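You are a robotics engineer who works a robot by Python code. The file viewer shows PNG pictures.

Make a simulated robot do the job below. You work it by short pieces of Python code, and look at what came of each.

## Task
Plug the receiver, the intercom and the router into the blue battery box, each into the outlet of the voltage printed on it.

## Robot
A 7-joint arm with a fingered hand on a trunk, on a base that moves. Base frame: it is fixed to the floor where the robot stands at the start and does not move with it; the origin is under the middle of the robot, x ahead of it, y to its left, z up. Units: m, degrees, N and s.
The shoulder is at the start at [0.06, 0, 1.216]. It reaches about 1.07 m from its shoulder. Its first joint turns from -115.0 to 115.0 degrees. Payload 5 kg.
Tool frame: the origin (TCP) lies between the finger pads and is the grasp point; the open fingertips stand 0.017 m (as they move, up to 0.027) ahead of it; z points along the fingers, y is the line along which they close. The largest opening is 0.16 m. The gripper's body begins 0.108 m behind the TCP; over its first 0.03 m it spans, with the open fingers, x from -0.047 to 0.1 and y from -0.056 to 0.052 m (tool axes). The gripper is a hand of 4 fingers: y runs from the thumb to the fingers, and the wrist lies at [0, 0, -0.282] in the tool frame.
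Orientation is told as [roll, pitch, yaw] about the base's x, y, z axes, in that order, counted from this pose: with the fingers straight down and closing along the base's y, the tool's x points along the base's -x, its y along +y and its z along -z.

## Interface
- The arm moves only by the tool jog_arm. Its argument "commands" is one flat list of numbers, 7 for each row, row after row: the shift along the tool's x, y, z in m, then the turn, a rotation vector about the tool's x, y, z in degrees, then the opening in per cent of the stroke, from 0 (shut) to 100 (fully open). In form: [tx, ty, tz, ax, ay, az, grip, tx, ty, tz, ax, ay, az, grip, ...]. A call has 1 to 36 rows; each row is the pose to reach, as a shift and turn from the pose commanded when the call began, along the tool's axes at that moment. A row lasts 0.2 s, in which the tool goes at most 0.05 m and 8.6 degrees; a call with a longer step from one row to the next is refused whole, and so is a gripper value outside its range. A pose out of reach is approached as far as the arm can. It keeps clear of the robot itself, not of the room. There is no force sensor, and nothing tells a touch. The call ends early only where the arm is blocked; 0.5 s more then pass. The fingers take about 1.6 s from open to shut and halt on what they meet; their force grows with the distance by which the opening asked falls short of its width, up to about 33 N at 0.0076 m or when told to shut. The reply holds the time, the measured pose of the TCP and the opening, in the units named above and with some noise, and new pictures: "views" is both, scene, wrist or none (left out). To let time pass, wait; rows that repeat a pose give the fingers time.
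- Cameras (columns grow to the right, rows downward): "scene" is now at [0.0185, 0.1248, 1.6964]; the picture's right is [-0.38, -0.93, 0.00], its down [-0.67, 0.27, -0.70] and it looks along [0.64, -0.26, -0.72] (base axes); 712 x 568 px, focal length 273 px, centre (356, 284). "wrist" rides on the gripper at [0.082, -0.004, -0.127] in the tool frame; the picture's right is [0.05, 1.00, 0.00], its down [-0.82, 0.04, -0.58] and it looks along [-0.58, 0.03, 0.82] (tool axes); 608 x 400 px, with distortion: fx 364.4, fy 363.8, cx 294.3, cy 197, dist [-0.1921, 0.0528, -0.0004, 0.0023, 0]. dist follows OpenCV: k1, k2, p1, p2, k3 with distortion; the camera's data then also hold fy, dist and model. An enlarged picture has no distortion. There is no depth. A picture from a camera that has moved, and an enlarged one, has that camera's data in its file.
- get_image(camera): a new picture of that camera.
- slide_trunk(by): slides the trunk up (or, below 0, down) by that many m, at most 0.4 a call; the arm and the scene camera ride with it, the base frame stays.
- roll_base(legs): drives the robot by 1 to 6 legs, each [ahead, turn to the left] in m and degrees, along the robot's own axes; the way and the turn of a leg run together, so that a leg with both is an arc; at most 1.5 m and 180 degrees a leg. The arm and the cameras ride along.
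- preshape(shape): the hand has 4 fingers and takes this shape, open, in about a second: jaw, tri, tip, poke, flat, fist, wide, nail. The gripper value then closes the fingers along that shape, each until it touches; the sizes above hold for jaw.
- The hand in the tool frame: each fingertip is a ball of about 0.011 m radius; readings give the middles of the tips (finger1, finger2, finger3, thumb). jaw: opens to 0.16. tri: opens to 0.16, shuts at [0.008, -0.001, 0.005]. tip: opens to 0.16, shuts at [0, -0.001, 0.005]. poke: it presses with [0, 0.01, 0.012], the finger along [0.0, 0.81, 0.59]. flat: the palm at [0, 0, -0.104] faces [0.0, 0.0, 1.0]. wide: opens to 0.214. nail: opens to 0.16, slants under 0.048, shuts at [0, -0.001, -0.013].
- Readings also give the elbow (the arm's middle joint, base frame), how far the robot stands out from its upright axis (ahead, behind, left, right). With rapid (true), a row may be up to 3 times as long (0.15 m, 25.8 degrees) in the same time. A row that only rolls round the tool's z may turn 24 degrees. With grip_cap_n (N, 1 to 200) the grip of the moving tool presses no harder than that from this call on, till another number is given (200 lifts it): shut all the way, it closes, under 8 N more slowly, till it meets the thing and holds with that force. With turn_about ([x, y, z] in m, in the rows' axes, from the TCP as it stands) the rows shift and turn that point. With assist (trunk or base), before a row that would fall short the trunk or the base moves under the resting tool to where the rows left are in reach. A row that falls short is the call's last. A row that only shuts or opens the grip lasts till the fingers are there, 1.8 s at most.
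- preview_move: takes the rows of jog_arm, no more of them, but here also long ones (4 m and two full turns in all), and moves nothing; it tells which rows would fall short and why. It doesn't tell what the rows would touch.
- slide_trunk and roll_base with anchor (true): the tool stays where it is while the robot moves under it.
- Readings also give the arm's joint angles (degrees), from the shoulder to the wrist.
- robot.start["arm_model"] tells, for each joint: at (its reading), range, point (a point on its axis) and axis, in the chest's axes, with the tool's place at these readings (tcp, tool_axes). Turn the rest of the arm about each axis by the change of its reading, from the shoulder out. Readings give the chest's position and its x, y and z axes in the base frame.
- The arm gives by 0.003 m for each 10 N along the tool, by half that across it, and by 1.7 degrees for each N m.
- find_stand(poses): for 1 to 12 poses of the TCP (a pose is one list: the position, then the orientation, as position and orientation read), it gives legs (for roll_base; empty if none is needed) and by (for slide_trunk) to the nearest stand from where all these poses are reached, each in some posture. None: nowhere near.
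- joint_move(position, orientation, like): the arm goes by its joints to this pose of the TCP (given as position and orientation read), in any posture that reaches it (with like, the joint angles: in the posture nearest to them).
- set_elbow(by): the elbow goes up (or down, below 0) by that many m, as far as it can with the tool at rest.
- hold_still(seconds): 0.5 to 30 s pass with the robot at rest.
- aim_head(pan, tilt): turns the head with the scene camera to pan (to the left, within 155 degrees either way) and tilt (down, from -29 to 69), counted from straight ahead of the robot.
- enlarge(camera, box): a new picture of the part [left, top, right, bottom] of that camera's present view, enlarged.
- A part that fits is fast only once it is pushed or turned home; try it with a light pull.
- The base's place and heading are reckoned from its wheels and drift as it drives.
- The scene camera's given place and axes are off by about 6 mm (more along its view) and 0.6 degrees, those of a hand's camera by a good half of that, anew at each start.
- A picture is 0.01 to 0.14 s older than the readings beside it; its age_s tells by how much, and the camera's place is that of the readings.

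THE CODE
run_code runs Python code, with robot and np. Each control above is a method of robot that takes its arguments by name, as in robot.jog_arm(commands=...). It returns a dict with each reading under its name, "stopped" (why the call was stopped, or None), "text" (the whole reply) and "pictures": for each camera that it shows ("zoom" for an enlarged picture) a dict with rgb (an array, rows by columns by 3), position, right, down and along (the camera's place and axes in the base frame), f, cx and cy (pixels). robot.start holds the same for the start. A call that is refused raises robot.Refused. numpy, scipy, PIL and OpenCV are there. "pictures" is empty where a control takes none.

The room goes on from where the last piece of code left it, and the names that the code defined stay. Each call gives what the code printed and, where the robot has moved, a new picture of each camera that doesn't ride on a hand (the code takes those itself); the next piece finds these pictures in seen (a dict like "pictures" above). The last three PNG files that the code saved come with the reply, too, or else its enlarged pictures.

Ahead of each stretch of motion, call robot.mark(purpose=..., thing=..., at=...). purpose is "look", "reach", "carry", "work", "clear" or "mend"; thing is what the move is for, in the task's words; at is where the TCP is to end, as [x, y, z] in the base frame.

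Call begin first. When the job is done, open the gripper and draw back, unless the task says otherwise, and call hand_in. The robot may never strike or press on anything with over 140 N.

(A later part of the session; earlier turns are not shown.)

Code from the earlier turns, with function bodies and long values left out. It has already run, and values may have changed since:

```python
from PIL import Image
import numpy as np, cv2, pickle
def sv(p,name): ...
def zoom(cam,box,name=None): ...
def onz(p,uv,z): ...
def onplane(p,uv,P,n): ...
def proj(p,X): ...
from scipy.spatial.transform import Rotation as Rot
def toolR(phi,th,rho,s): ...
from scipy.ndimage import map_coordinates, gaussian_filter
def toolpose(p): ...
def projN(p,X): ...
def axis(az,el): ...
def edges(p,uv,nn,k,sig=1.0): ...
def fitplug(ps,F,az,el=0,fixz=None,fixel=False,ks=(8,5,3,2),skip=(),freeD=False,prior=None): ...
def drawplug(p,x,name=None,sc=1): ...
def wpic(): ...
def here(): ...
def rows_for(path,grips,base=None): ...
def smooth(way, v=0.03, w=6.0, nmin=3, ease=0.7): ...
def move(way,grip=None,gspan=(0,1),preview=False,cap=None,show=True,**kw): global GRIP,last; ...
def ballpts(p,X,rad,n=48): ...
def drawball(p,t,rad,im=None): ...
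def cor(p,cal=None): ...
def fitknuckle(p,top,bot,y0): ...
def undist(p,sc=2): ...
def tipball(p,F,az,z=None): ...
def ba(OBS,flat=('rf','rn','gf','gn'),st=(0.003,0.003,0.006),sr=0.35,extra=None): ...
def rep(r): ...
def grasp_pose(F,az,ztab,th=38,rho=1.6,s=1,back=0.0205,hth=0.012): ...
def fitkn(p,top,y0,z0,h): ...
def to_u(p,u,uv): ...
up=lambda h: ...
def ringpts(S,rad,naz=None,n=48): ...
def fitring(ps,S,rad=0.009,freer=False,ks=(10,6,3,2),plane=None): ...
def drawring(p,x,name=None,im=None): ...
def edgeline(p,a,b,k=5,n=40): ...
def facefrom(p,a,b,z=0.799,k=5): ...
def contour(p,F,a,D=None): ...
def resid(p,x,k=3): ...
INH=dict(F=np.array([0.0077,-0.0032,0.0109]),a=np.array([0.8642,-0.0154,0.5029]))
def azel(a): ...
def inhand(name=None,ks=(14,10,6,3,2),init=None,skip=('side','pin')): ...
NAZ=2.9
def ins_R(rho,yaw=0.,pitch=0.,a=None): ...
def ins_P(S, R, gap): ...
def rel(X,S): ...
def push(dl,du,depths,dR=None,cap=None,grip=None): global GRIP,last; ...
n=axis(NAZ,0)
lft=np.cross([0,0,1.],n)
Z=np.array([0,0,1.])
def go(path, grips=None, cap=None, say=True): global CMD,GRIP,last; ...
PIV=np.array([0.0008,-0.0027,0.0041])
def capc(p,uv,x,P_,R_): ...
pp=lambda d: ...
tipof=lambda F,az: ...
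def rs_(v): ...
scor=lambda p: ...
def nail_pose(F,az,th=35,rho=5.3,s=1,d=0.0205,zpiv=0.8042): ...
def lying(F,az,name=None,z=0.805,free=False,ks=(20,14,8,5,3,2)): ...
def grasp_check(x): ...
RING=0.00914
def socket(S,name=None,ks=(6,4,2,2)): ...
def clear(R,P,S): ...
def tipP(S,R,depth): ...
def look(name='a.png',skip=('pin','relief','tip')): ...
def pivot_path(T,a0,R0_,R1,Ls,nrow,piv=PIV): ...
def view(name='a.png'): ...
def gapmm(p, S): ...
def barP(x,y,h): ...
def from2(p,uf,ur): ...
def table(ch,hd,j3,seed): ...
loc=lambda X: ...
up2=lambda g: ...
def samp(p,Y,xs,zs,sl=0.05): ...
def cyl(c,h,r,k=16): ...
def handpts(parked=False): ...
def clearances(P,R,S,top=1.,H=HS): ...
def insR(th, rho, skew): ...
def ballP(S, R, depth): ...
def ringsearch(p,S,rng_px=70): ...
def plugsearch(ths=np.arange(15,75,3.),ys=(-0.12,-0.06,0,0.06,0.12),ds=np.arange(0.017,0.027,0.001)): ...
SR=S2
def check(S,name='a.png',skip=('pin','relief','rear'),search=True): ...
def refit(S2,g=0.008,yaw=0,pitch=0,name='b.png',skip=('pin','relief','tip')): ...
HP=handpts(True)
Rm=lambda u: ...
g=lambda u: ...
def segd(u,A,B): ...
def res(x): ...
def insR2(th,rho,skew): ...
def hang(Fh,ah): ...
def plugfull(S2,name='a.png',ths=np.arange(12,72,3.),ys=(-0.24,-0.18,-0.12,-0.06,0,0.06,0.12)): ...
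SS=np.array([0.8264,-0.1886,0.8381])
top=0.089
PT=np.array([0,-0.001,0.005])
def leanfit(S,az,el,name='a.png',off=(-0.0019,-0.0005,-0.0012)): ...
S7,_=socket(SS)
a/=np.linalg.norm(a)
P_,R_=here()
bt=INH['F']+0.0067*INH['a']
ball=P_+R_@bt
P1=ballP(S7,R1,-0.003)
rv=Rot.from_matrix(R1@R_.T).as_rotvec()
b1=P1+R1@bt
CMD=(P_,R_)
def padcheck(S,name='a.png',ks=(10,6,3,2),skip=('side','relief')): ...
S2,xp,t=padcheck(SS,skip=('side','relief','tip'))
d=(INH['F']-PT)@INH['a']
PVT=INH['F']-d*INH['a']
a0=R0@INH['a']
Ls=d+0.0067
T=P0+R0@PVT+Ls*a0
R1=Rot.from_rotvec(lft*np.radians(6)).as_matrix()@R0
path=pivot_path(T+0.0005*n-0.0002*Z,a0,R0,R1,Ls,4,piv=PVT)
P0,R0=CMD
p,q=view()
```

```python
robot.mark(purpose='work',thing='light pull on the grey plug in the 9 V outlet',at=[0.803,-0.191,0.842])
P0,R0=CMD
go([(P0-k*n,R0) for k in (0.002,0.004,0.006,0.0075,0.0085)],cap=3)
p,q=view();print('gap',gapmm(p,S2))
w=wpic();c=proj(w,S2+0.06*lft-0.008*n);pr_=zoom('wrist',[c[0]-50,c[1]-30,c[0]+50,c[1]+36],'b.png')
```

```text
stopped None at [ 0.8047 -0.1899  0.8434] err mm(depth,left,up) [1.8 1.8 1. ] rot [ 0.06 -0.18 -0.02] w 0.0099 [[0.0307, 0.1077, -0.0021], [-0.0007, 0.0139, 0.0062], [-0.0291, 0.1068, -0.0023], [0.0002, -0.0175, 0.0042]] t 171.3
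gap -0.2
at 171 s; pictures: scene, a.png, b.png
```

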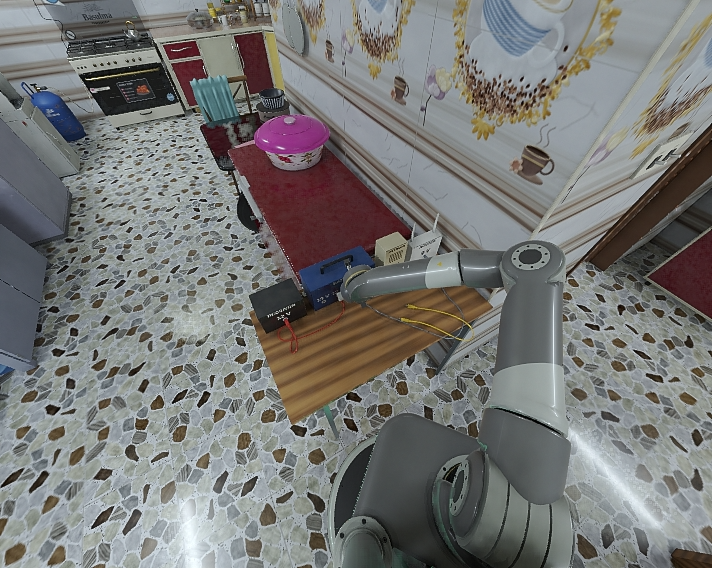

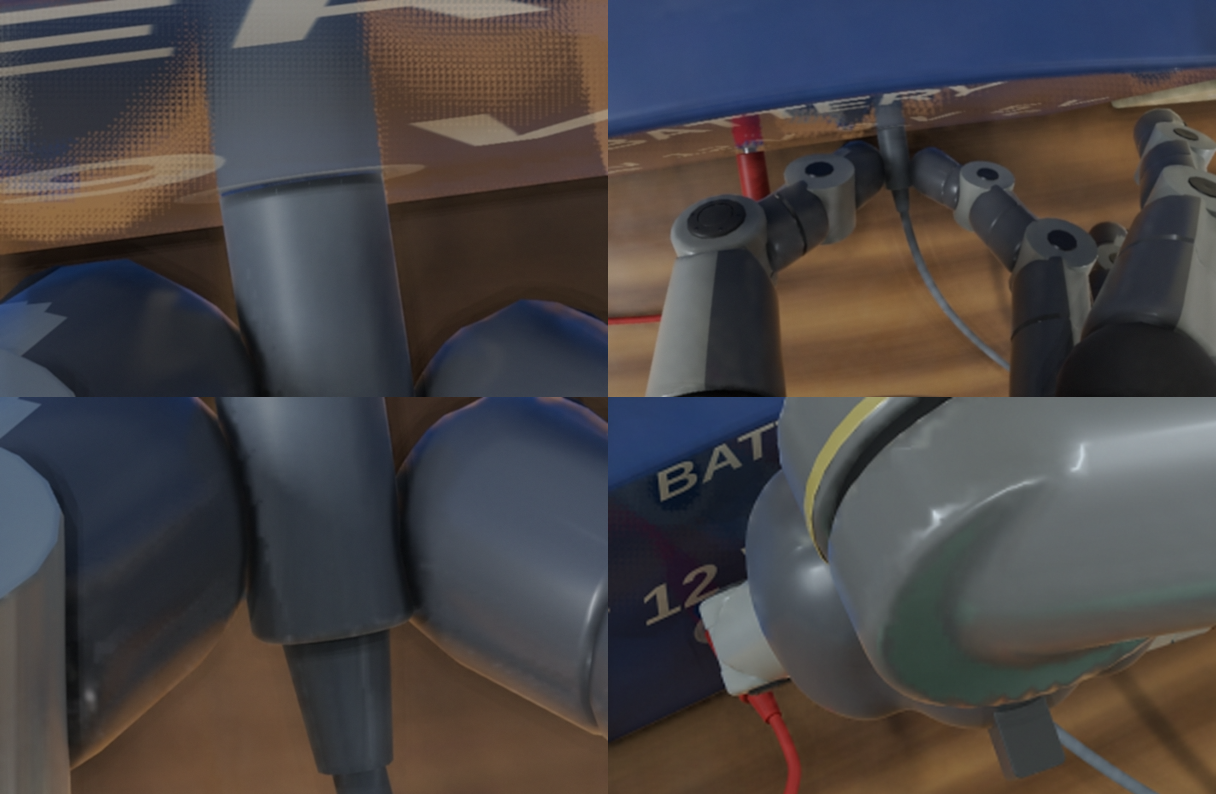

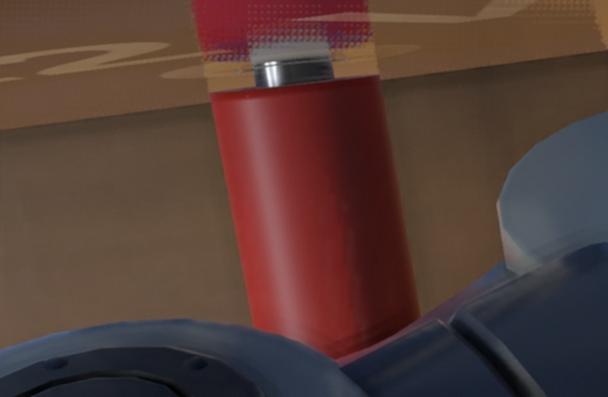

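```python
S9=S2.copy();S12=S9+0.0603*lft
Rr=insR(52,14,8);Pr=S12-0.0208*n+0.0003*Z-Rr@PT
print(clearances(Pr,Rr,S12,top),clearances(Pr+0.002*n,Rr,S12,top))
robot.mark(purpose='mend',thing='red plug in the 12 V outlet',at=list(map(float,Pr)))
P0,R0=CMD;rv=Rot.from_matrix(Rr@R0.T).as_rotvec();Rm=lambda u:Rot.from_rotvec(rv*u).as_matrix()@R0
way=[CMD,(P0+0.022*Z-0.006*n,Rm(0.1)),(P0+0.032*Z-0.008*n+0.03*lft,Rm(0.5)),(Pr+0.023*Z-0.005*n+0.002*lft,Rm(0.95)),(Pr,Rr)]
path=[CMD]+smooth(way,v=0.012,w=6)
for p_,R in path:print((rel(p_+R@PT,S9)*1e3).round(0),clearances(p_,R,S9,top,HP)['face'],end='; ')
go(path,[16]*len(path),cap=10)
S2,_=socket(S12);xh=leanfit(S2,NAZ,6,off=(0.005,0,0))
w=wpic();c=proj(w,S9-0.01*n);zoom('wrist',[c[0]-50,c[1]-30,c[0]+50,c[1]+36],'b.png');
```

```text
{'table': 26.4, 'right': 107.6, 'face': 5.9, 'over': -5.9} {'table': 26.4, 'right': 107.6, 'face': 3.9, 'over': -3.9}
[-21.  -2.   1.] 9.0; [-23.  -3.   7.] 10.8; [-25.  -3.  16.] 13.5; [-27.  -2.  23.] 16.3; [-29.   6.  29.] 19.1; [-29.  23.  33.] 21.1; [-28.  39.  32.] 21.8; [-27.  55.  29.] 22.2; [-26.  62.  23.] 22.8; [-24.  62.  16.] 21.7; [-22.  61.   6.] 19.6; [-21.  60.   0.] 18.2; stopped None at [ 0.799  -0.1265  0.8412] err mm(depth,left,up) [0.4 2.2 0.5] rot [-0.05  0.04 -0.42] w 0.0249 [[0.0297, 0.1237, -0.0157], [-0.0001, 0.0232, 0.006], [-0.0296, 0.1226, -0.0125], [-0.0006, -0.0267, 0.0042]] t 175.1
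socket [ 0.8248 -0.1292  0.837 ] res 0.21
[ 0.8211 -0.1288  0.8371 -0.7104 -0.761 ] ball [3.  0.2 0.1] d 18.1 axis point in tool [-0.8  0.6  5.8] [ 0.5927 -0.0885  0.8005]
at 175 s; pictures: scene, a.png, b.png
```

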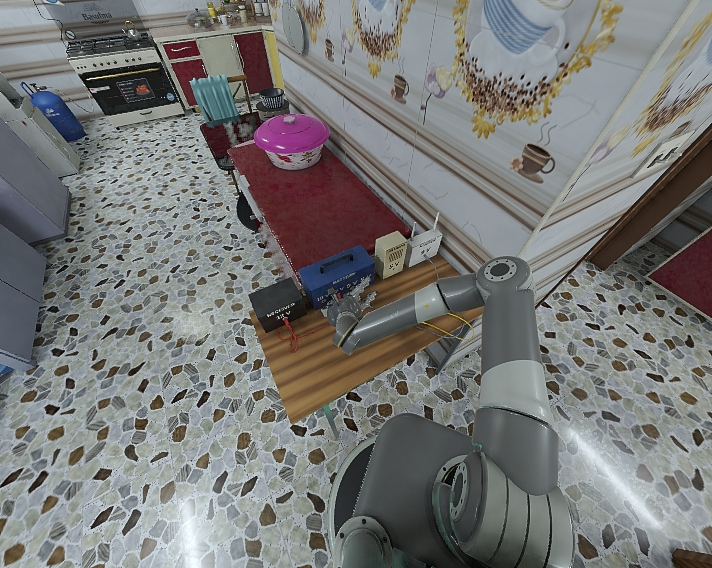

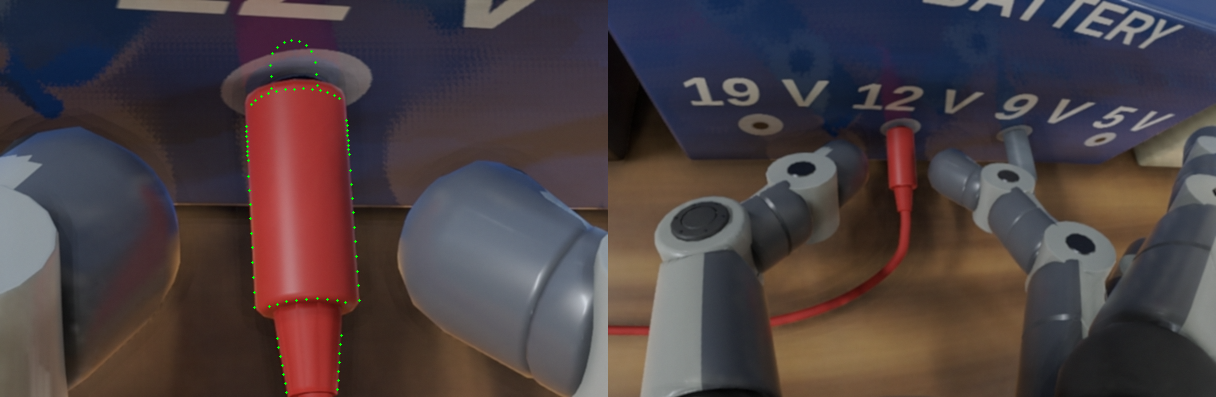

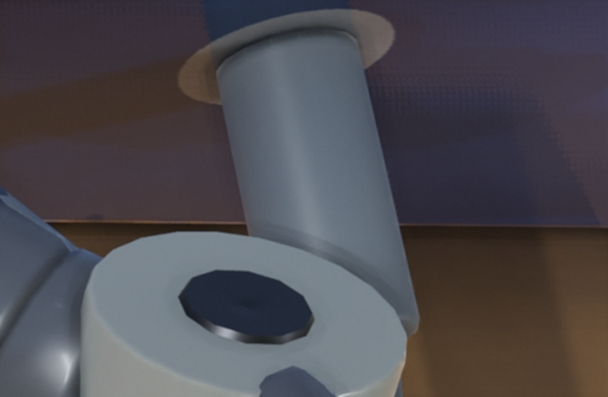

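```python
P_,R_=here();PC=np.array([0,-0.0018,0.005]);g=rel(P_+R_@PC,S2);print(g*1e3)
P0,R0=CMD;P1=P0-(g[1]-0.0007)*lft*0.85-g[2]*Z*0.5
go([(P0+(P1-P0)*0.6,R0),(P1,R0),(P1,R0)],[13,10,0],cap=16)
print(rel(here()[0]+here()[1]@PC,S2)*1e3)
go(smooth([CMD,(P1+0.0068*n,R0)],v=0.002),cap=22)
def pview(S,name='a.png'):
    w=wpic();c=proj(w,S-0.006*n);p=zoom('wrist',[c[0]-50,c[1]-30,c[0]+50,c[1]+36])
    Image.fromarray(np.hstack([p['rgb'][:397],w['rgb'][:397]])).save(name);print('gap',gapmm(p,S));return p
p=pview(S2)
```

```text
[-21.4605   4.3518   0.8943]
stopped None at [ 0.8002 -0.1289  0.8421] err mm(depth,left,up) [1.4 3.  1.9] rot [-0.07  0.02 -0.38] w 0.0122 [[0.0291, 0.1089, -0.0036], [-0.0003, 0.0121, 0.0042], [-0.0294, 0.1067, -0.0026], [0.0002, -0.0177, 0.0036]] t 176.7
[-20.4042   1.9634   1.8338]
stopped None at [ 0.8011 -0.1295  0.8409] err mm(depth,left,up) [-4.5  2.2  0.8] rot [ 0.1   0.26 -0.26] w 0.0117 [[0.0306, 0.0942, 0.0052], [-0.0001, 0.0114, 0.0052], [-0.03, 0.0934, 0.005], [-0.0002, -0.0171, 0.0026]] t 177.8
gap 1.3
at 178 s; pictures: scene, a.png
```

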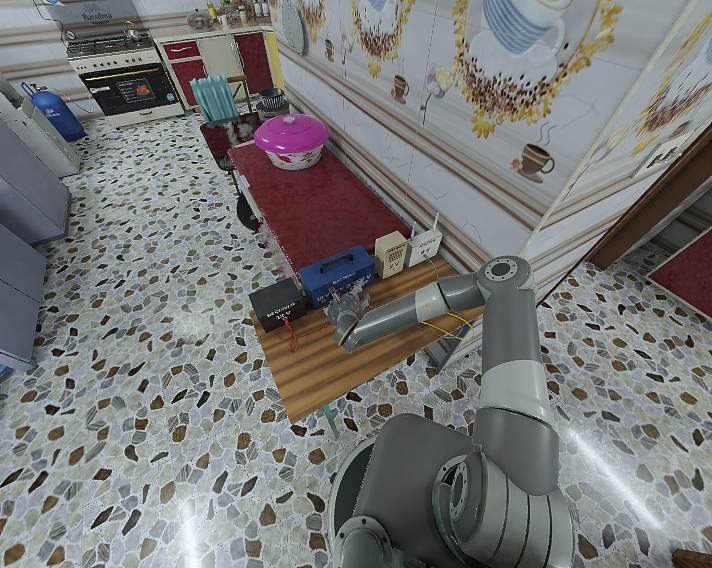

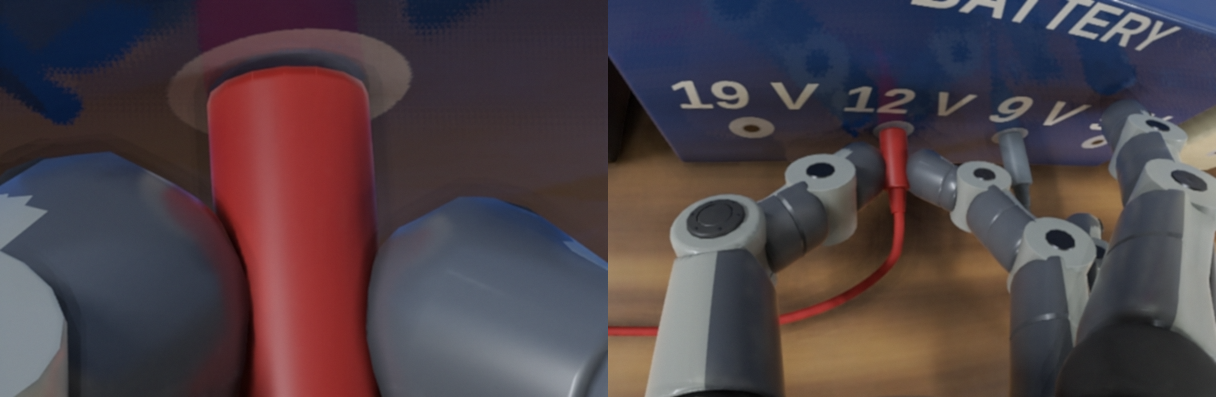

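```python
S3,_=socket(S12);P_,R_=here();print('pad centre',rel(P_+R_@np.array([0,-0.0028,0.004]),S3)*1e3)
for el in (-4,2,8):
    F=S3-0.001*n;INH.update(F=R_.T@(F-P_),a=R_.T@axis(NAZ-2,el))
    xp,ps=inhand('a.png',skip=('side','pin','tip'),ks=(8,5,3,2));print((rel(xp[:3],S3)*1e3).round(1))
sc=scor(seen['scene']);c=proj(sc,S12-0.01*n);s=scor(zoom('scene',[c[0]-15,c[1]-12,c[0]+15,c[1]+12],'b.png'))
```

```text
socket [ 0.825  -0.1286  0.8372] res 0.2
pad centre [-20.4168   1.9172   0.8174]
plug F [ 0.8233 -0.1279  0.8385] az,el [2.59 3.89] tip [ 0.8328 -0.1275  0.8392] | tool [11.83 -4.24 18.56] [ 0.6648 -0.1207  0.7372] th_eff 48.0 res 0.0
[-1.6  0.8  1.4]
plug F [ 0.8229 -0.128   0.8385] az,el [ 0.47 -0.33] tip [ 0.8324 -0.1279  0.8385] | tool [11.56 -4.13 18.27] [ 0.6042 -0.1029  0.7902] th_eff 52.6 res 0.0
[-2.   0.7  1.4]
plug F [ 0.8235 -0.1281  0.8386] az,el [0.49 5.97] tip [ 0.8329 -0.128   0.8396] | tool [11.95 -4.08 18.64] [ 0.6868 -0.0765  0.7228] th_eff 46.5 res 0.0
[-1.5  0.6  1.4]
at 178 s; pictures: a.png, b.png
```

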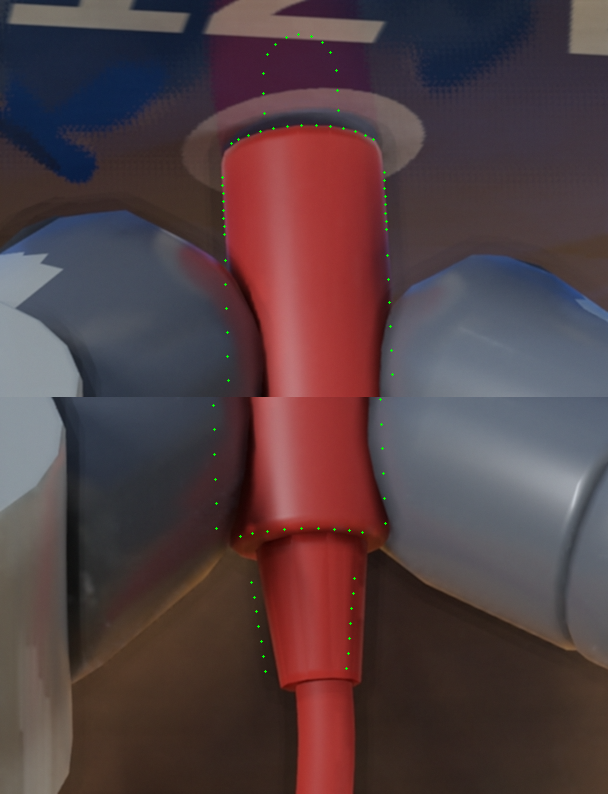

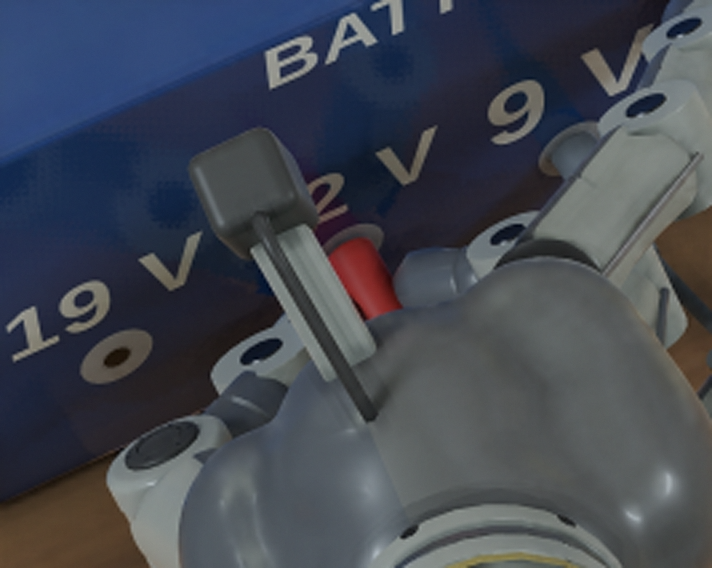

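```python
P0,R0=CMD
go(smooth([CMD,(P0+0.0032*n-0.0013*lft,R0)],v=0.0012),cap=26)
p=pview(S3)
```

```text
stopped None at [ 0.8018 -0.1305  0.8404] err mm(depth,left,up) [-7.1  2.5  0.2] rot [ 0.13  0.41 -0.2 ] w 0.0116 [[0.0306, 0.0942, 0.0052], [0.0001, 0.0122, 0.0036], [-0.03, 0.0934, 0.005], [0.0001, -0.0157, 0.0034]] t 178.8
gap 0.7
at 179 s; pictures: scene, a.png
```

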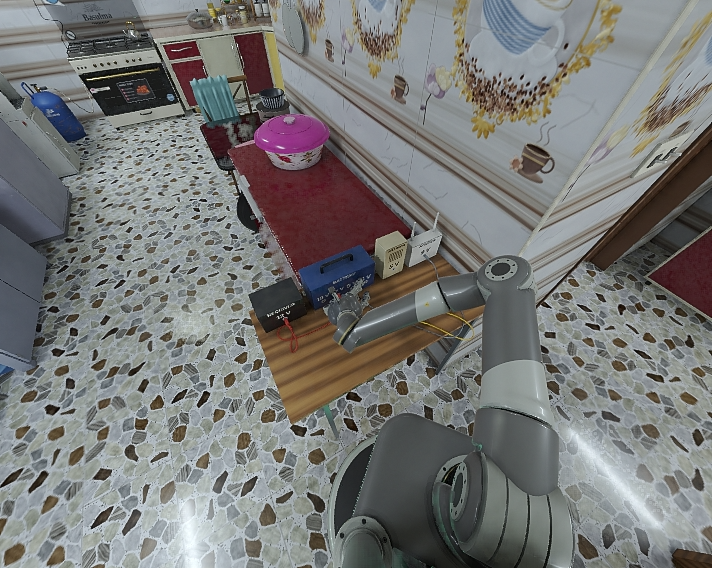

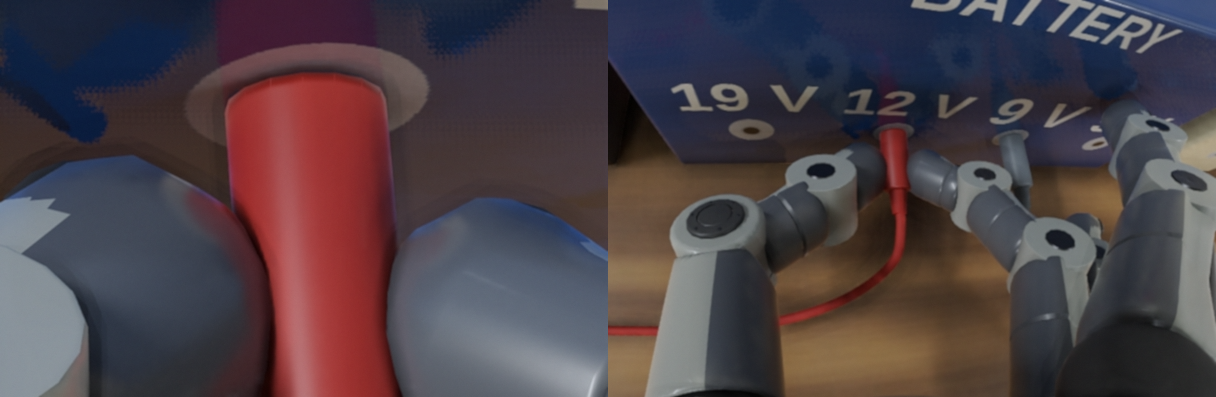

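```python
w=wpic();ims=[]
for S in (S3,S3-0.0603*lft):
    c=proj(w,S-0.002*n);p=zoom('wrist',[c[0]-50,c[1]-33,c[0]+50,c[1]+33]);print(gapmm(p,S));im=p['rgb'][110:290,150:460];ims.append(cv2.resize(cv2.convertScaleAbs(im,alpha=1.8,beta=-10),None,fx=2,fy=2,interpolation=cv2.INTER_CUBIC))
Image.fromarray(np.hstack(ims)).save('a.png')
c=proj(w,here()[0]+here()[1]@[0.03,0.095,0.005]);zoom('wrist',[c[0]-60,c[1]-55,c[0]+60,c[1]+25],'b.png')
sc=scor(seen['scene']);c=proj(sc,S3+0.16*lft);s=scor(zoom('scene',[c[0]-30,c[1]-24,c[0]+30,c[1]+24],'c.png'))
```

```text
0.7
-0.1
at 179 s; pictures: a.png, b.png, c.png
```

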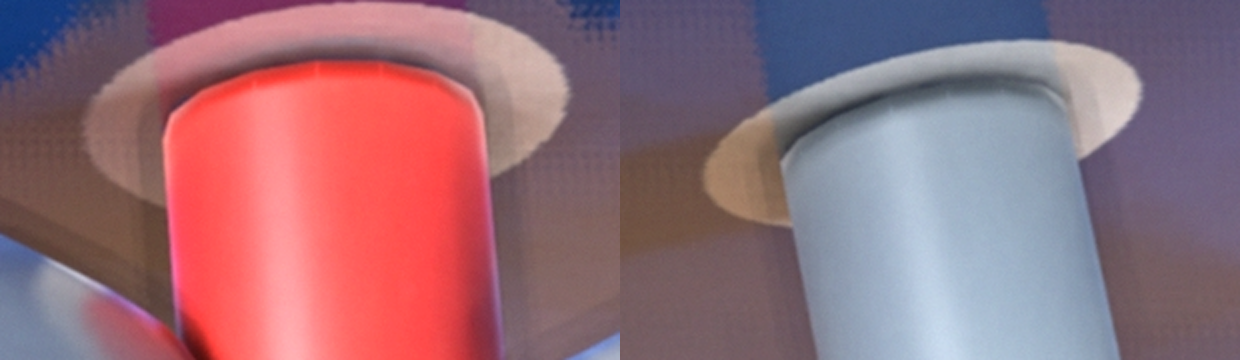

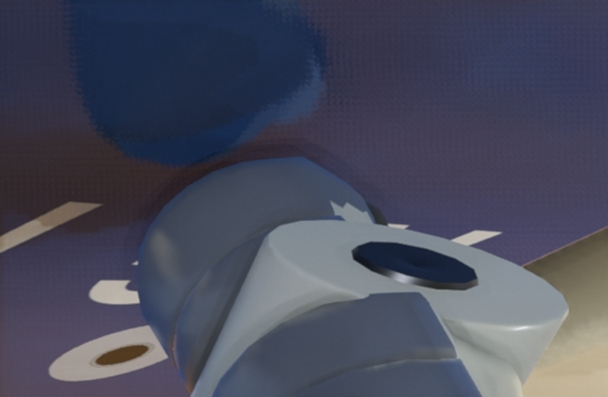

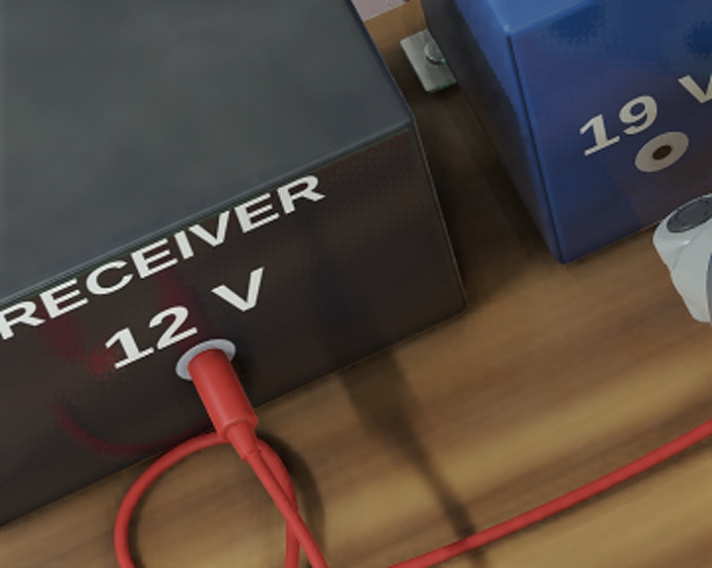

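```python
P0,R0=CMD
go(smooth([CMD,(P0+0.0018*Z-0.0006*lft,R0)],v=0.0008))
p=pview(S3)
```

```text
stopped None at [ 0.8033 -0.1301  0.8436] err mm(depth,left,up) [-5.5  3.5  1.7] rot [ 0.11  0.38 -0.3 ] w 0.0116 [[0.0306, 0.0942, 0.0052], [0.0006, 0.0117, 0.0051], [-0.03, 0.0934, 0.005], [0.0001, -0.0157, 0.0034]] t 179.6
gap 0.2
at 180 s; pictures: scene, a.png
```

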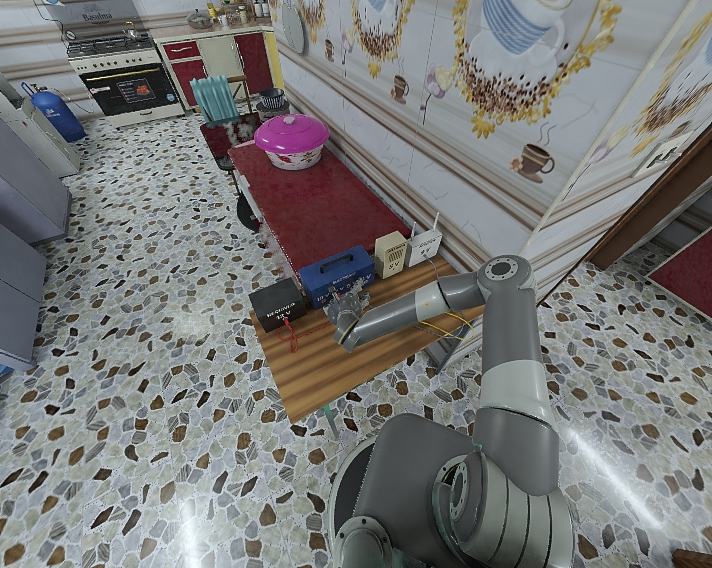

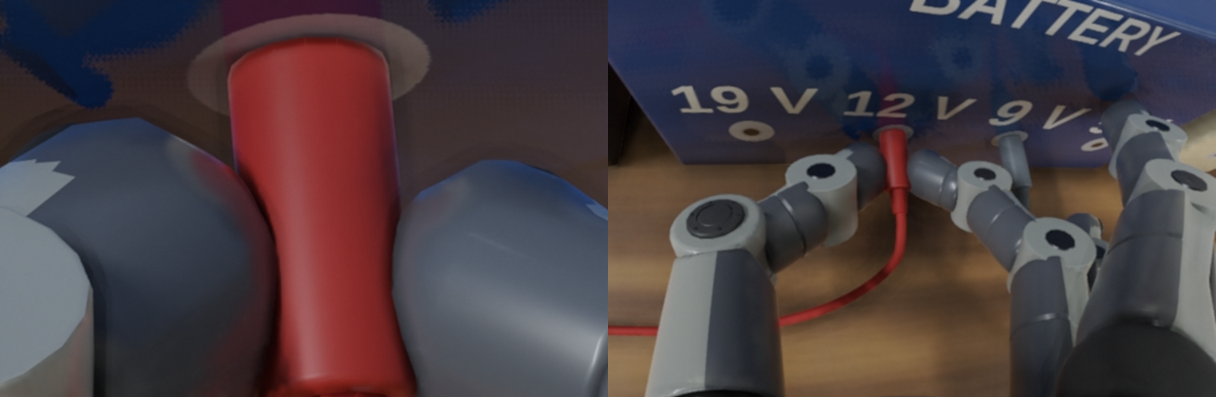

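```python
robot.mark(purpose='work',thing='light pull on the red plug in the 12 V outlet',at=[0.799,-0.131,0.842])
P0,R0=CMD
go([(P0-k*n+min(1,k/0.006)*0.0012*lft,R0) for k in (0.0025,0.005,0.0075,0.0095,0.0105)],cap=3)
p=pview(S3)
sc=scor(seen['scene']);ims=[]
SRC=onplane(s,(205,359),S3,n);print('receiver',SRC)
for S in (SRC,SR):
    c=proj(sc,S-0.005*n);q=zoom('scene',[c[0]-59,c[1]-47,c[0]+59,c[1]+47]);ims.append(cv2.resize(q['rgb'][234:334,296:416],None,fx=5,fy=5,interpolation=cv2.INTER_CUBIC))
Image.fromarray(np.hstack(ims)).save('b.png')
```

```text
stopped None at [ 0.8    -0.1304  0.8433] err mm(depth,left,up) [1.6 2.1 1.3] rot [ 0.03  0.02 -0.39] w 0.0105 [[0.0303, 0.1044, 0.0003], [0.0003, 0.012, 0.0058], [-0.0294, 0.1041, 0.0002], [0.0, -0.0189, 0.0035]] t 181.1
gap 0.1
receiver [0.8144 0.0803 0.8339]
at 181 s; pictures: scene, a.png, b.png
```

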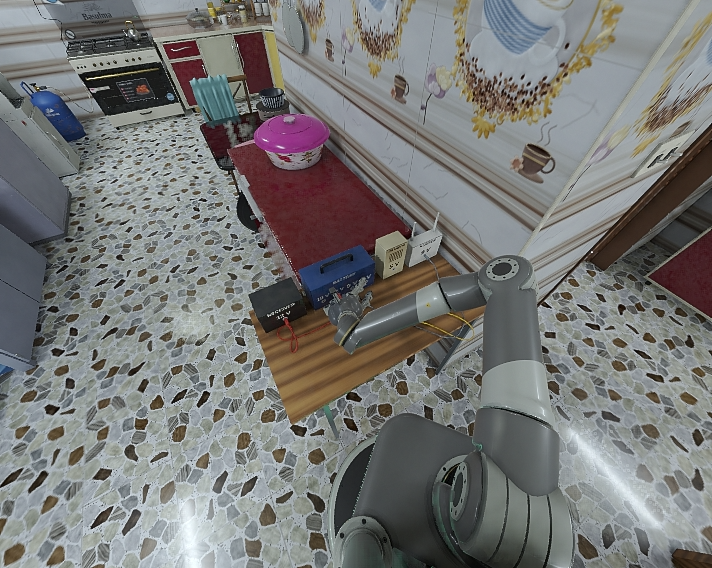

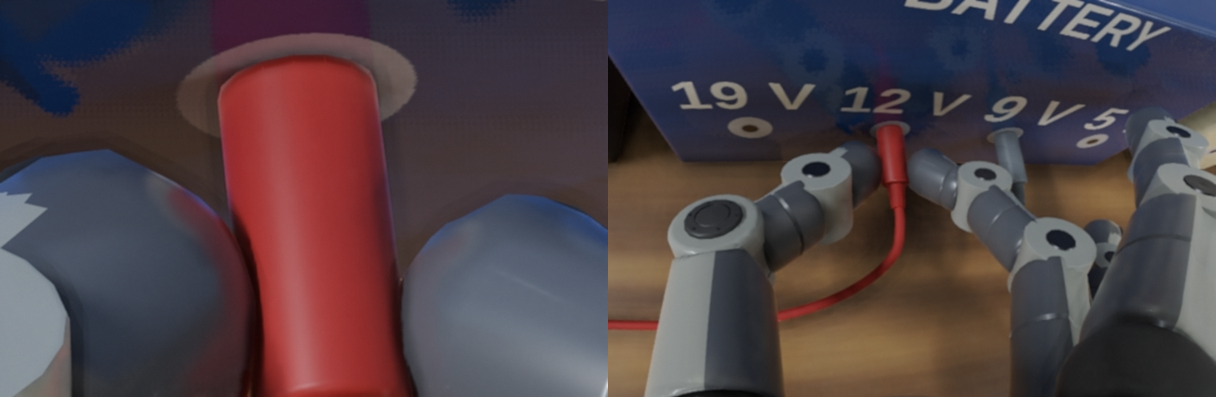

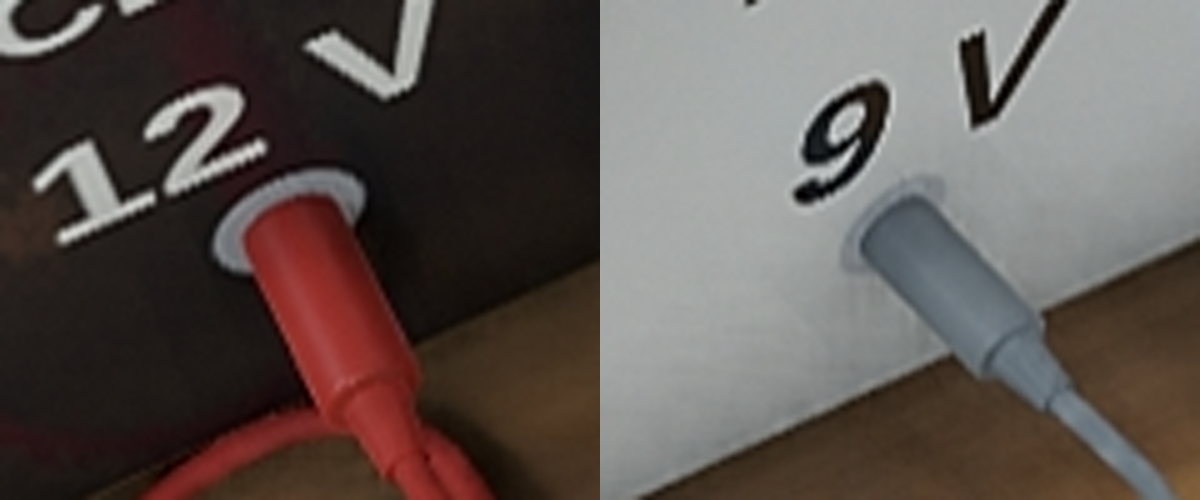

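```python
def gapS(S,name=None):
    sc=scor(seen['scene']);c=proj(sc,S);p=scor(zoom('scene',[c[0]-20,c[1]-16,c[0]+20,c[1]+16]))
    x,e=fitring([p],ringsearch(p,np.array(S)),rad=RING,ks=(5,3,2));S2=x[:3]
    lab=cv2.cvtColor(p['rgb'],cv2.COLOR_RGB2LAB).astype(float)
    def f(g):
        X,N,Lb=contour(p,S2-g*n,n);m=Lb=='front';uv=projN(p,X[m]);nn=projN(p,X[m]+1e-4*N[m])-uv;nn/=np.linalg.norm(nn,axis=1)[:,None]
        s=lambda u:np.array([map_coordinates(lab[...,c],[u[:,1],u[:,0]],order=1) for c in range(3)])
        return np.linalg.norm((s(uv+2*nn)-s(uv-2*nn)).mean(1))
    gs=np.arange(-0.001,0.004,0.0001)
    if name:drawring(p,x,name)
    return round(gs[np.argmax([f(g) for g in gs])]*1e3,1),S2,e
print(gapS(SRC,'b.png'))
c=proj(sc,[0.67,-0.38,0.805]);sy=scor(zoom('scene',[c[0]-70,c[1]-56,c[0]+70,c[1]+56],'a.png'))
```

```text
(np.float64(0.7), array([0.8096, 0.08  , 0.8411]), 0.020092602137667788)
at 181 s; pictures: b.png, a.png
```

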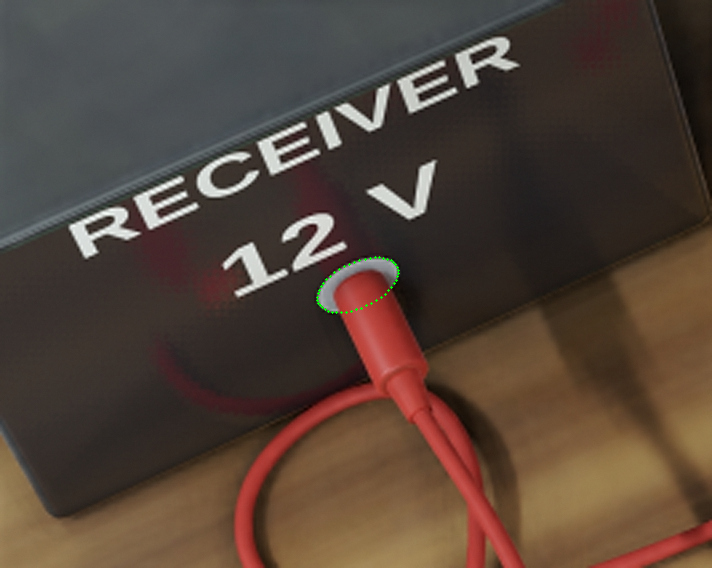

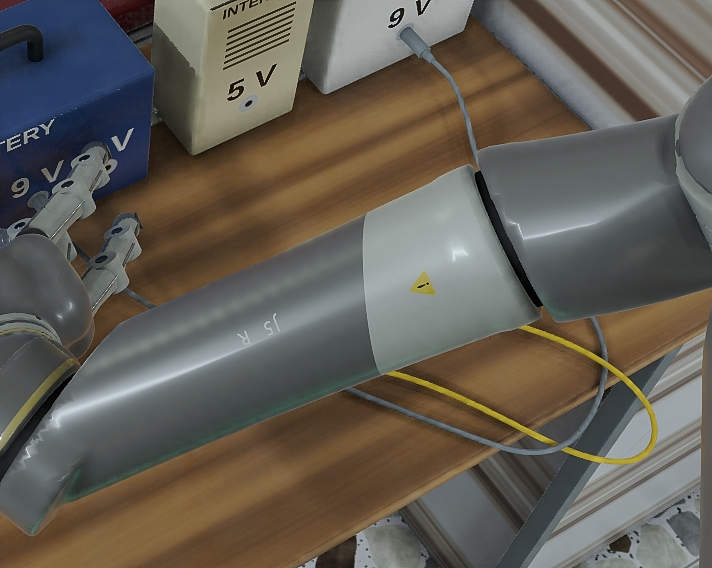

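```python
for u in ((406,305),(415,307),(401,319),(410,321),(440,312),(470,325),(465,342)):print(u,onz(sc,u,0.805))
for u in ((390,373),(550,442),(655,420),(525,326),(348,390),(530,452),(603,360)):print(u,onz(sy,u,0.802))
print('edge',onz(sy,(330,540),0.799),onz(sy,(700,335),0.799))
```

```text
(406, 305) [ 0.6842 -0.3491  0.805 ]
(415, 307) [ 0.6614 -0.3747  0.805 ]
(401, 319) [ 0.6409 -0.2998  0.805 ]
(410, 321) [ 0.6191 -0.3247  0.805 ]
(440, 312) [ 0.6014 -0.4456  0.805 ]
(470, 325) [ 0.5088 -0.5089  0.805 ]
(465, 342) [ 0.4645 -0.4493  0.805 ]
(390, 373) [ 0.5974 -0.3605  0.802 ]
(550, 442) [ 0.5027 -0.4287  0.802 ]
(655, 420) [ 0.4835 -0.5052  0.802 ]
(525, 326) [ 0.5857 -0.4716  0.802 ]
(348, 390) [ 0.5993 -0.3259  0.802 ]
(530, 452) [ 0.5028 -0.4116  0.802 ]
(603, 360) [ 0.5377 -0.5041  0.802 ]
edge [ 0.5115 -0.2541  0.799 ] [ 0.5234 -0.5832  0.799 ]
at 181 s; pictures: none, as the robot has not moved
```

```python
P0,R0=CMD;Ry=toolR(48,33,5,1);Py=np.array([0.648,-0.335,0.875])
rv=Rot.from_matrix(Ry@R0.T).as_rotvec();Rm=lambda u:Rot.from_rotvec(rv*u).as_matrix()@R0
w1=(P0+0.026*Z-0.010*n+0.002*lft,R0)
path=smooth([CMD,w1,(np.array([0.745,-0.19,0.90]),Rm(0.3)),(Py,Ry)],v=0.03,w=6)
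print(robot.preview_move(commands=rows_for(path,[16]*len(path),CMD))['text'])
robot.mark(purpose='clear',thing='red plug in the 12 V outlet',at=list(map(float,w1[0])))
go([CMD]+smooth([CMD,w1],v=0.012),[16]*4,cap=10)
robot.mark(purpose='reach',thing='yellow plug of the intercom cable',at=[0.63,-0.315,0.807])
path=smooth([CMD,(np.array([0.745,-0.19,0.90]),Rm(0.3)),(Py,Ry)],v=0.03,w=6)
print([clearances(p_,R,S9,top,HP)['face'] for p_,R in path])
go(path,list(np.linspace(20,70,len(path))))
r=robot.preshape(shape='nail');GRIP=100;print(r['joint angles'])
w=wpic();sv(w,'a.png')
```

```text
every row is in reach
fingertips at the last pose, as now bent (base frame): [[0.739, -0.385, 0.9], [0.659, -0.341, 0.871], [0.708, -0.424, 0.867], [0.635, -0.321, 0.87]]
stopped None at [ 0.788  -0.1334  0.8697] err mm(depth,left,up) [-0.5 -2.3  1.7] rot [-0.04  0.16 -0.41] w 0.0261 [[0.0302, 0.1251, -0.0144], [0.0, 0.0229, 0.0062], [-0.0306, 0.1253, -0.0142], [0.0003, -0.0255, 0.0048]] t 183.1
[38.1, 53.9, 70.3, 84.9, 91.1, 95.7, 100.3, 70.2, 73.7, 76.9]
stopped None at [ 0.6451 -0.3345  0.8759] err mm(depth,left,up) [-2.9  0.7  0.9] rot [ 0.12 -0.01 -0.15] w 0.1081 [[0.0302, 0.1251, -0.0144], [-0.0003, 0.0665, 0.0061], [-0.0306, 0.1253, -0.0142], [0.0002, -0.0685, 0.0048]] t 185.5
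[25.0, 53.3, 37.0, 110.4, 5.4, 26.1, -26.0]
at 186 s; pictures: scene, a.png
```

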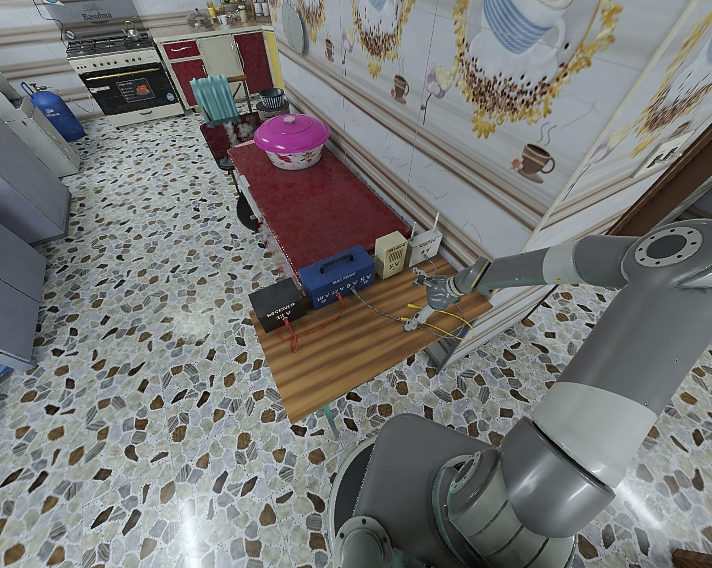

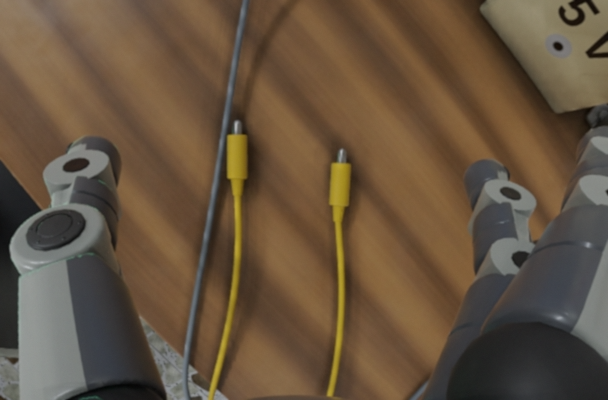

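```python
sc=scor(seen['scene']);c=proj(sc,[0.64,-0.36,0.805]);sy=scor(zoom('scene',[c[0]-75,c[1]-60,c[0]+75,c[1]+60],'b.png'))
print(gapS(S12),gapS(S9))
```

```text
(np.float64(0.1), array([ 0.8233, -0.1308,  0.8373]), 0.04199409107947874) (np.float64(0.4), array([ 0.8589, -0.1898,  0.8152]), 0.2891745063057526)
at 186 s; pictures: b.png
```

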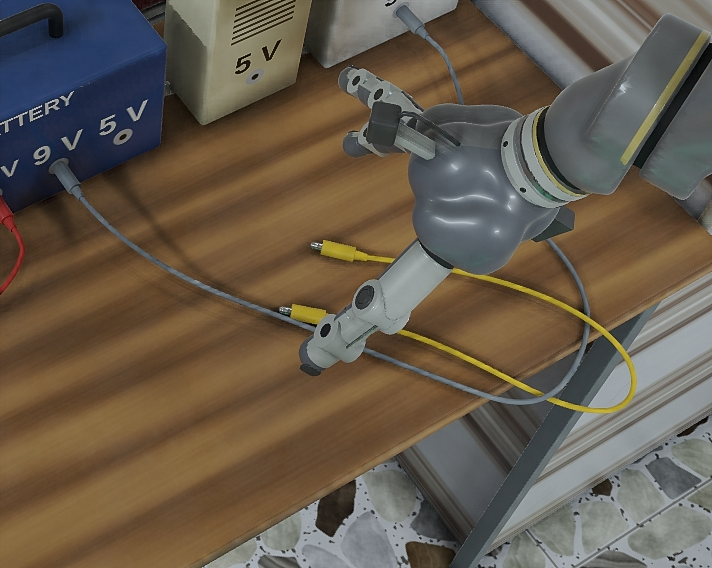

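```python
w=wpic();pw=cor(zoom('wrist',[160,110,340,228],'c.png'))
def u2(u): return ((u[0]-160)*608/180,(u[1]-110)*608/180)
F,az=from2(pw,u2((237,135)),u2((237,180)));print(F,az)
xn=lying(F,az,'a.png')
pf=cor(zoom('wrist',[250,130,430,248]));F,az=from2(pf,((341-250)*608/180,(164-130)*608/180),((339-250)*608/180,(206-130)*608/180))
xf=lying(F,az)
a=axis(xn[3],0);print('far rel near (fwd,left)',(xf[:3]-xn[:3])@a,(xf[:3]-xn[:3])@np.cross(Z,a))
c=proj(sc,xn[:3]);sn=scor(zoom('scene',[c[0]-20,c[1]-16,c[0]+20,c[1]+16],'b.png'))
```

```text
[ 0.6416 -0.2948  0.805 ] 50.07188138677683
lying [ 0.6419 -0.2968  0.805  50.594 ] free z [ 0.6419 -0.2969  0.8054]
lying [ 0.6806 -0.3503  0.805  47.0807] free z [ 0.6807 -0.3503  0.8047]
far rel near (fwd,left) -0.016777475063222542 -0.06382433147674257
at 186 s; pictures: c.png, a.png, b.png
```

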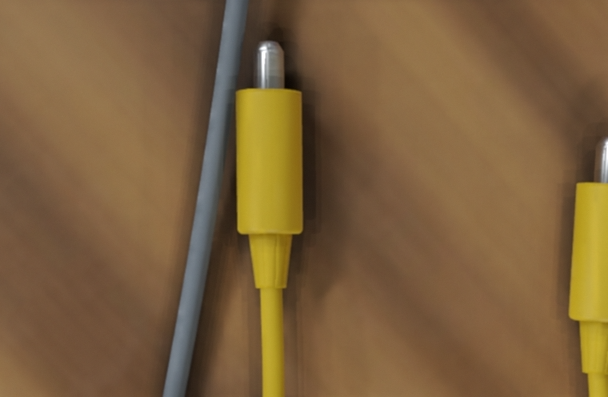

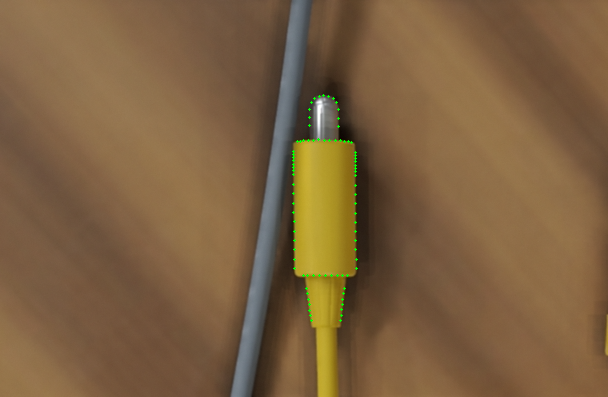

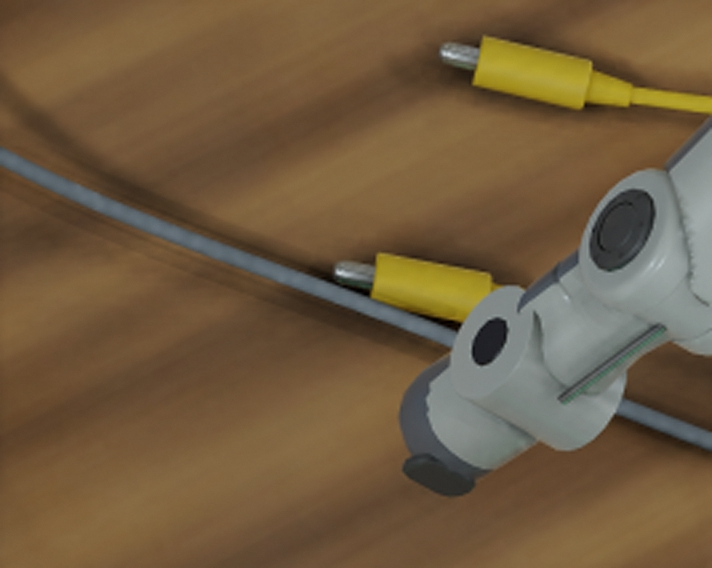

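```python
Pg,Rg=nail_pose(xn[:3],xn[3],th=35,rho=5.5,d=0.0185,zpiv=0.8038)
robot.mark(purpose='reach',thing='near yellow plug of the intercom cable',at=list(map(float,Pg)))
CMD=here();path=smooth([CMD,(Pg+0.016*Z,Rg)],v=0.008)
print(len(path));go(path,list(np.clip(100-(94/(len(path)-1))*np.arange(1,len(path)+1),6,100)),cap=10)
x=lying(xn[:3],xn[3],'a.png');P_,R_=here();a=axis(x[3],0);G=P_+R_@PIV
print('d',(x[:3]-G)@a*1e3,'left',(G-x[:3])@np.cross(Z,a)*1e3,G[2])
```

```text
8
stopped None at [ 0.6322 -0.3151  0.8241] err mm(depth,left,up) [ 2.1 -0.3  1.2] rot [ 0.26 -0.11  0.03] w 0.0486 [[0.03, 0.1226, -0.013], [-0.0001, 0.0262, -0.0117], [-0.03, 0.1246, -0.0136], [0.0009, -0.0471, -0.0002]] t 188.5
lying [ 0.6434 -0.2975  0.805  50.504 ] free z [ 0.6434 -0.2975  0.8053]
d 16.621768810322283 left -0.907948525376374 0.8203300879503839
at 189 s; pictures: scene, a.png
```

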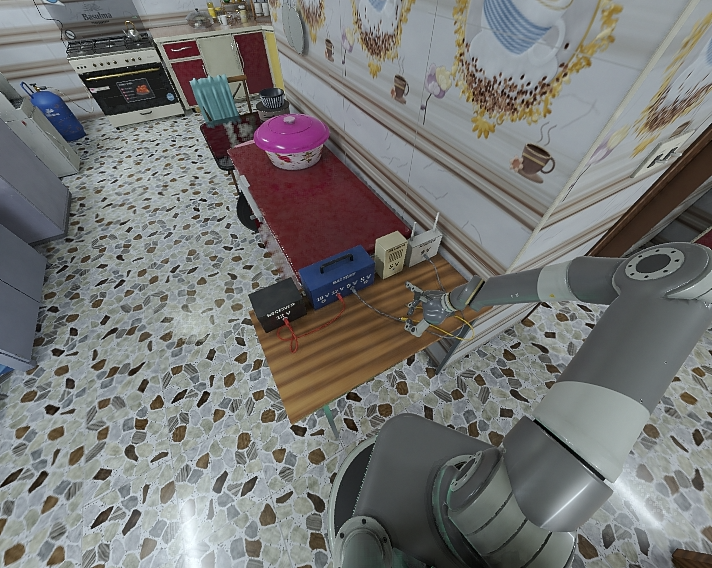

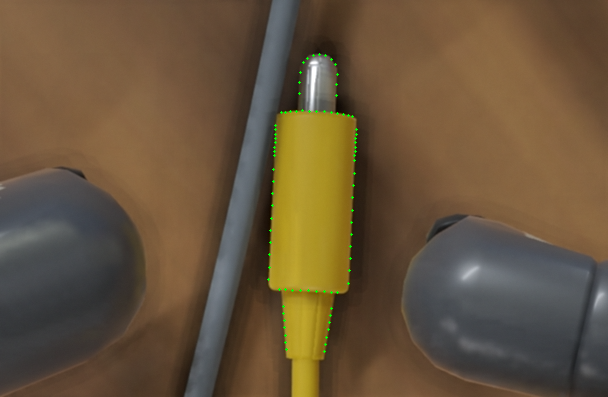

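```python
x=lying(x[:3],x[3],'a.png');P_,R_=here();a=axis(x[3],0);G=P_+R_@PIV
print('d',(x[:3]-G)@a*1e3,'left',(G-x[:3])@np.cross(Z,a)*1e3,G[2])
r=robot.get_image(camera='wrist');print(r['text'][:400])
```

```text
lying [ 0.6433 -0.2976  0.805  50.5285] free z [ 0.6433 -0.2976  0.8052]
d 16.526665875540473 left -0.9414406892179684 0.8203300879503839
taken
at 189 s; pictures: a.png
```

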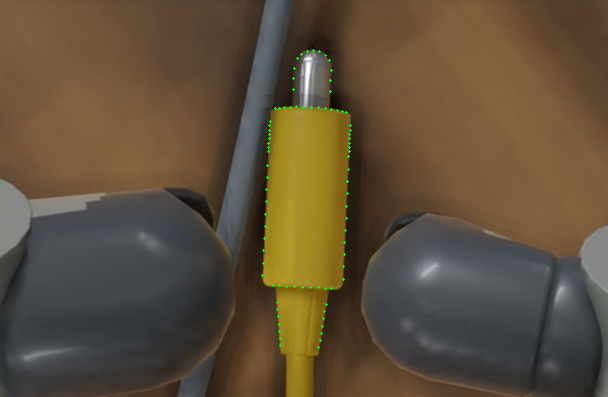

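```python
Pg,Rg=nail_pose(x[:3],x[3],th=35,rho=5.5,d=0.0187,zpiv=0.8038)
CMD=here();path=smooth([CMD,(Pg+0.0075*Z,Rg)],v=0.004)
go(path,[6]*len(path))
x=grasp_check(x)
```

```text
stopped None at [ 0.6309 -0.3138  0.8151] err mm(depth,left,up) [-0.4  2.   0.7] rot [-0.01  0.24 -0.27] w 0.01 [[0.0296, 0.121, -0.0111], [-0.0007, 0.0149, -0.0119], [-0.0303, 0.1239, -0.0139], [-0.0005, -0.0178, -0.0135]] t 190.5
lying [ 0.6419 -0.2964  0.805  50.5404] free z [ 0.6418 -0.2964  0.8057]
d mm 17.5 left -0.1 pivot z 0.812
at 191 s; pictures: scene, b.png
```

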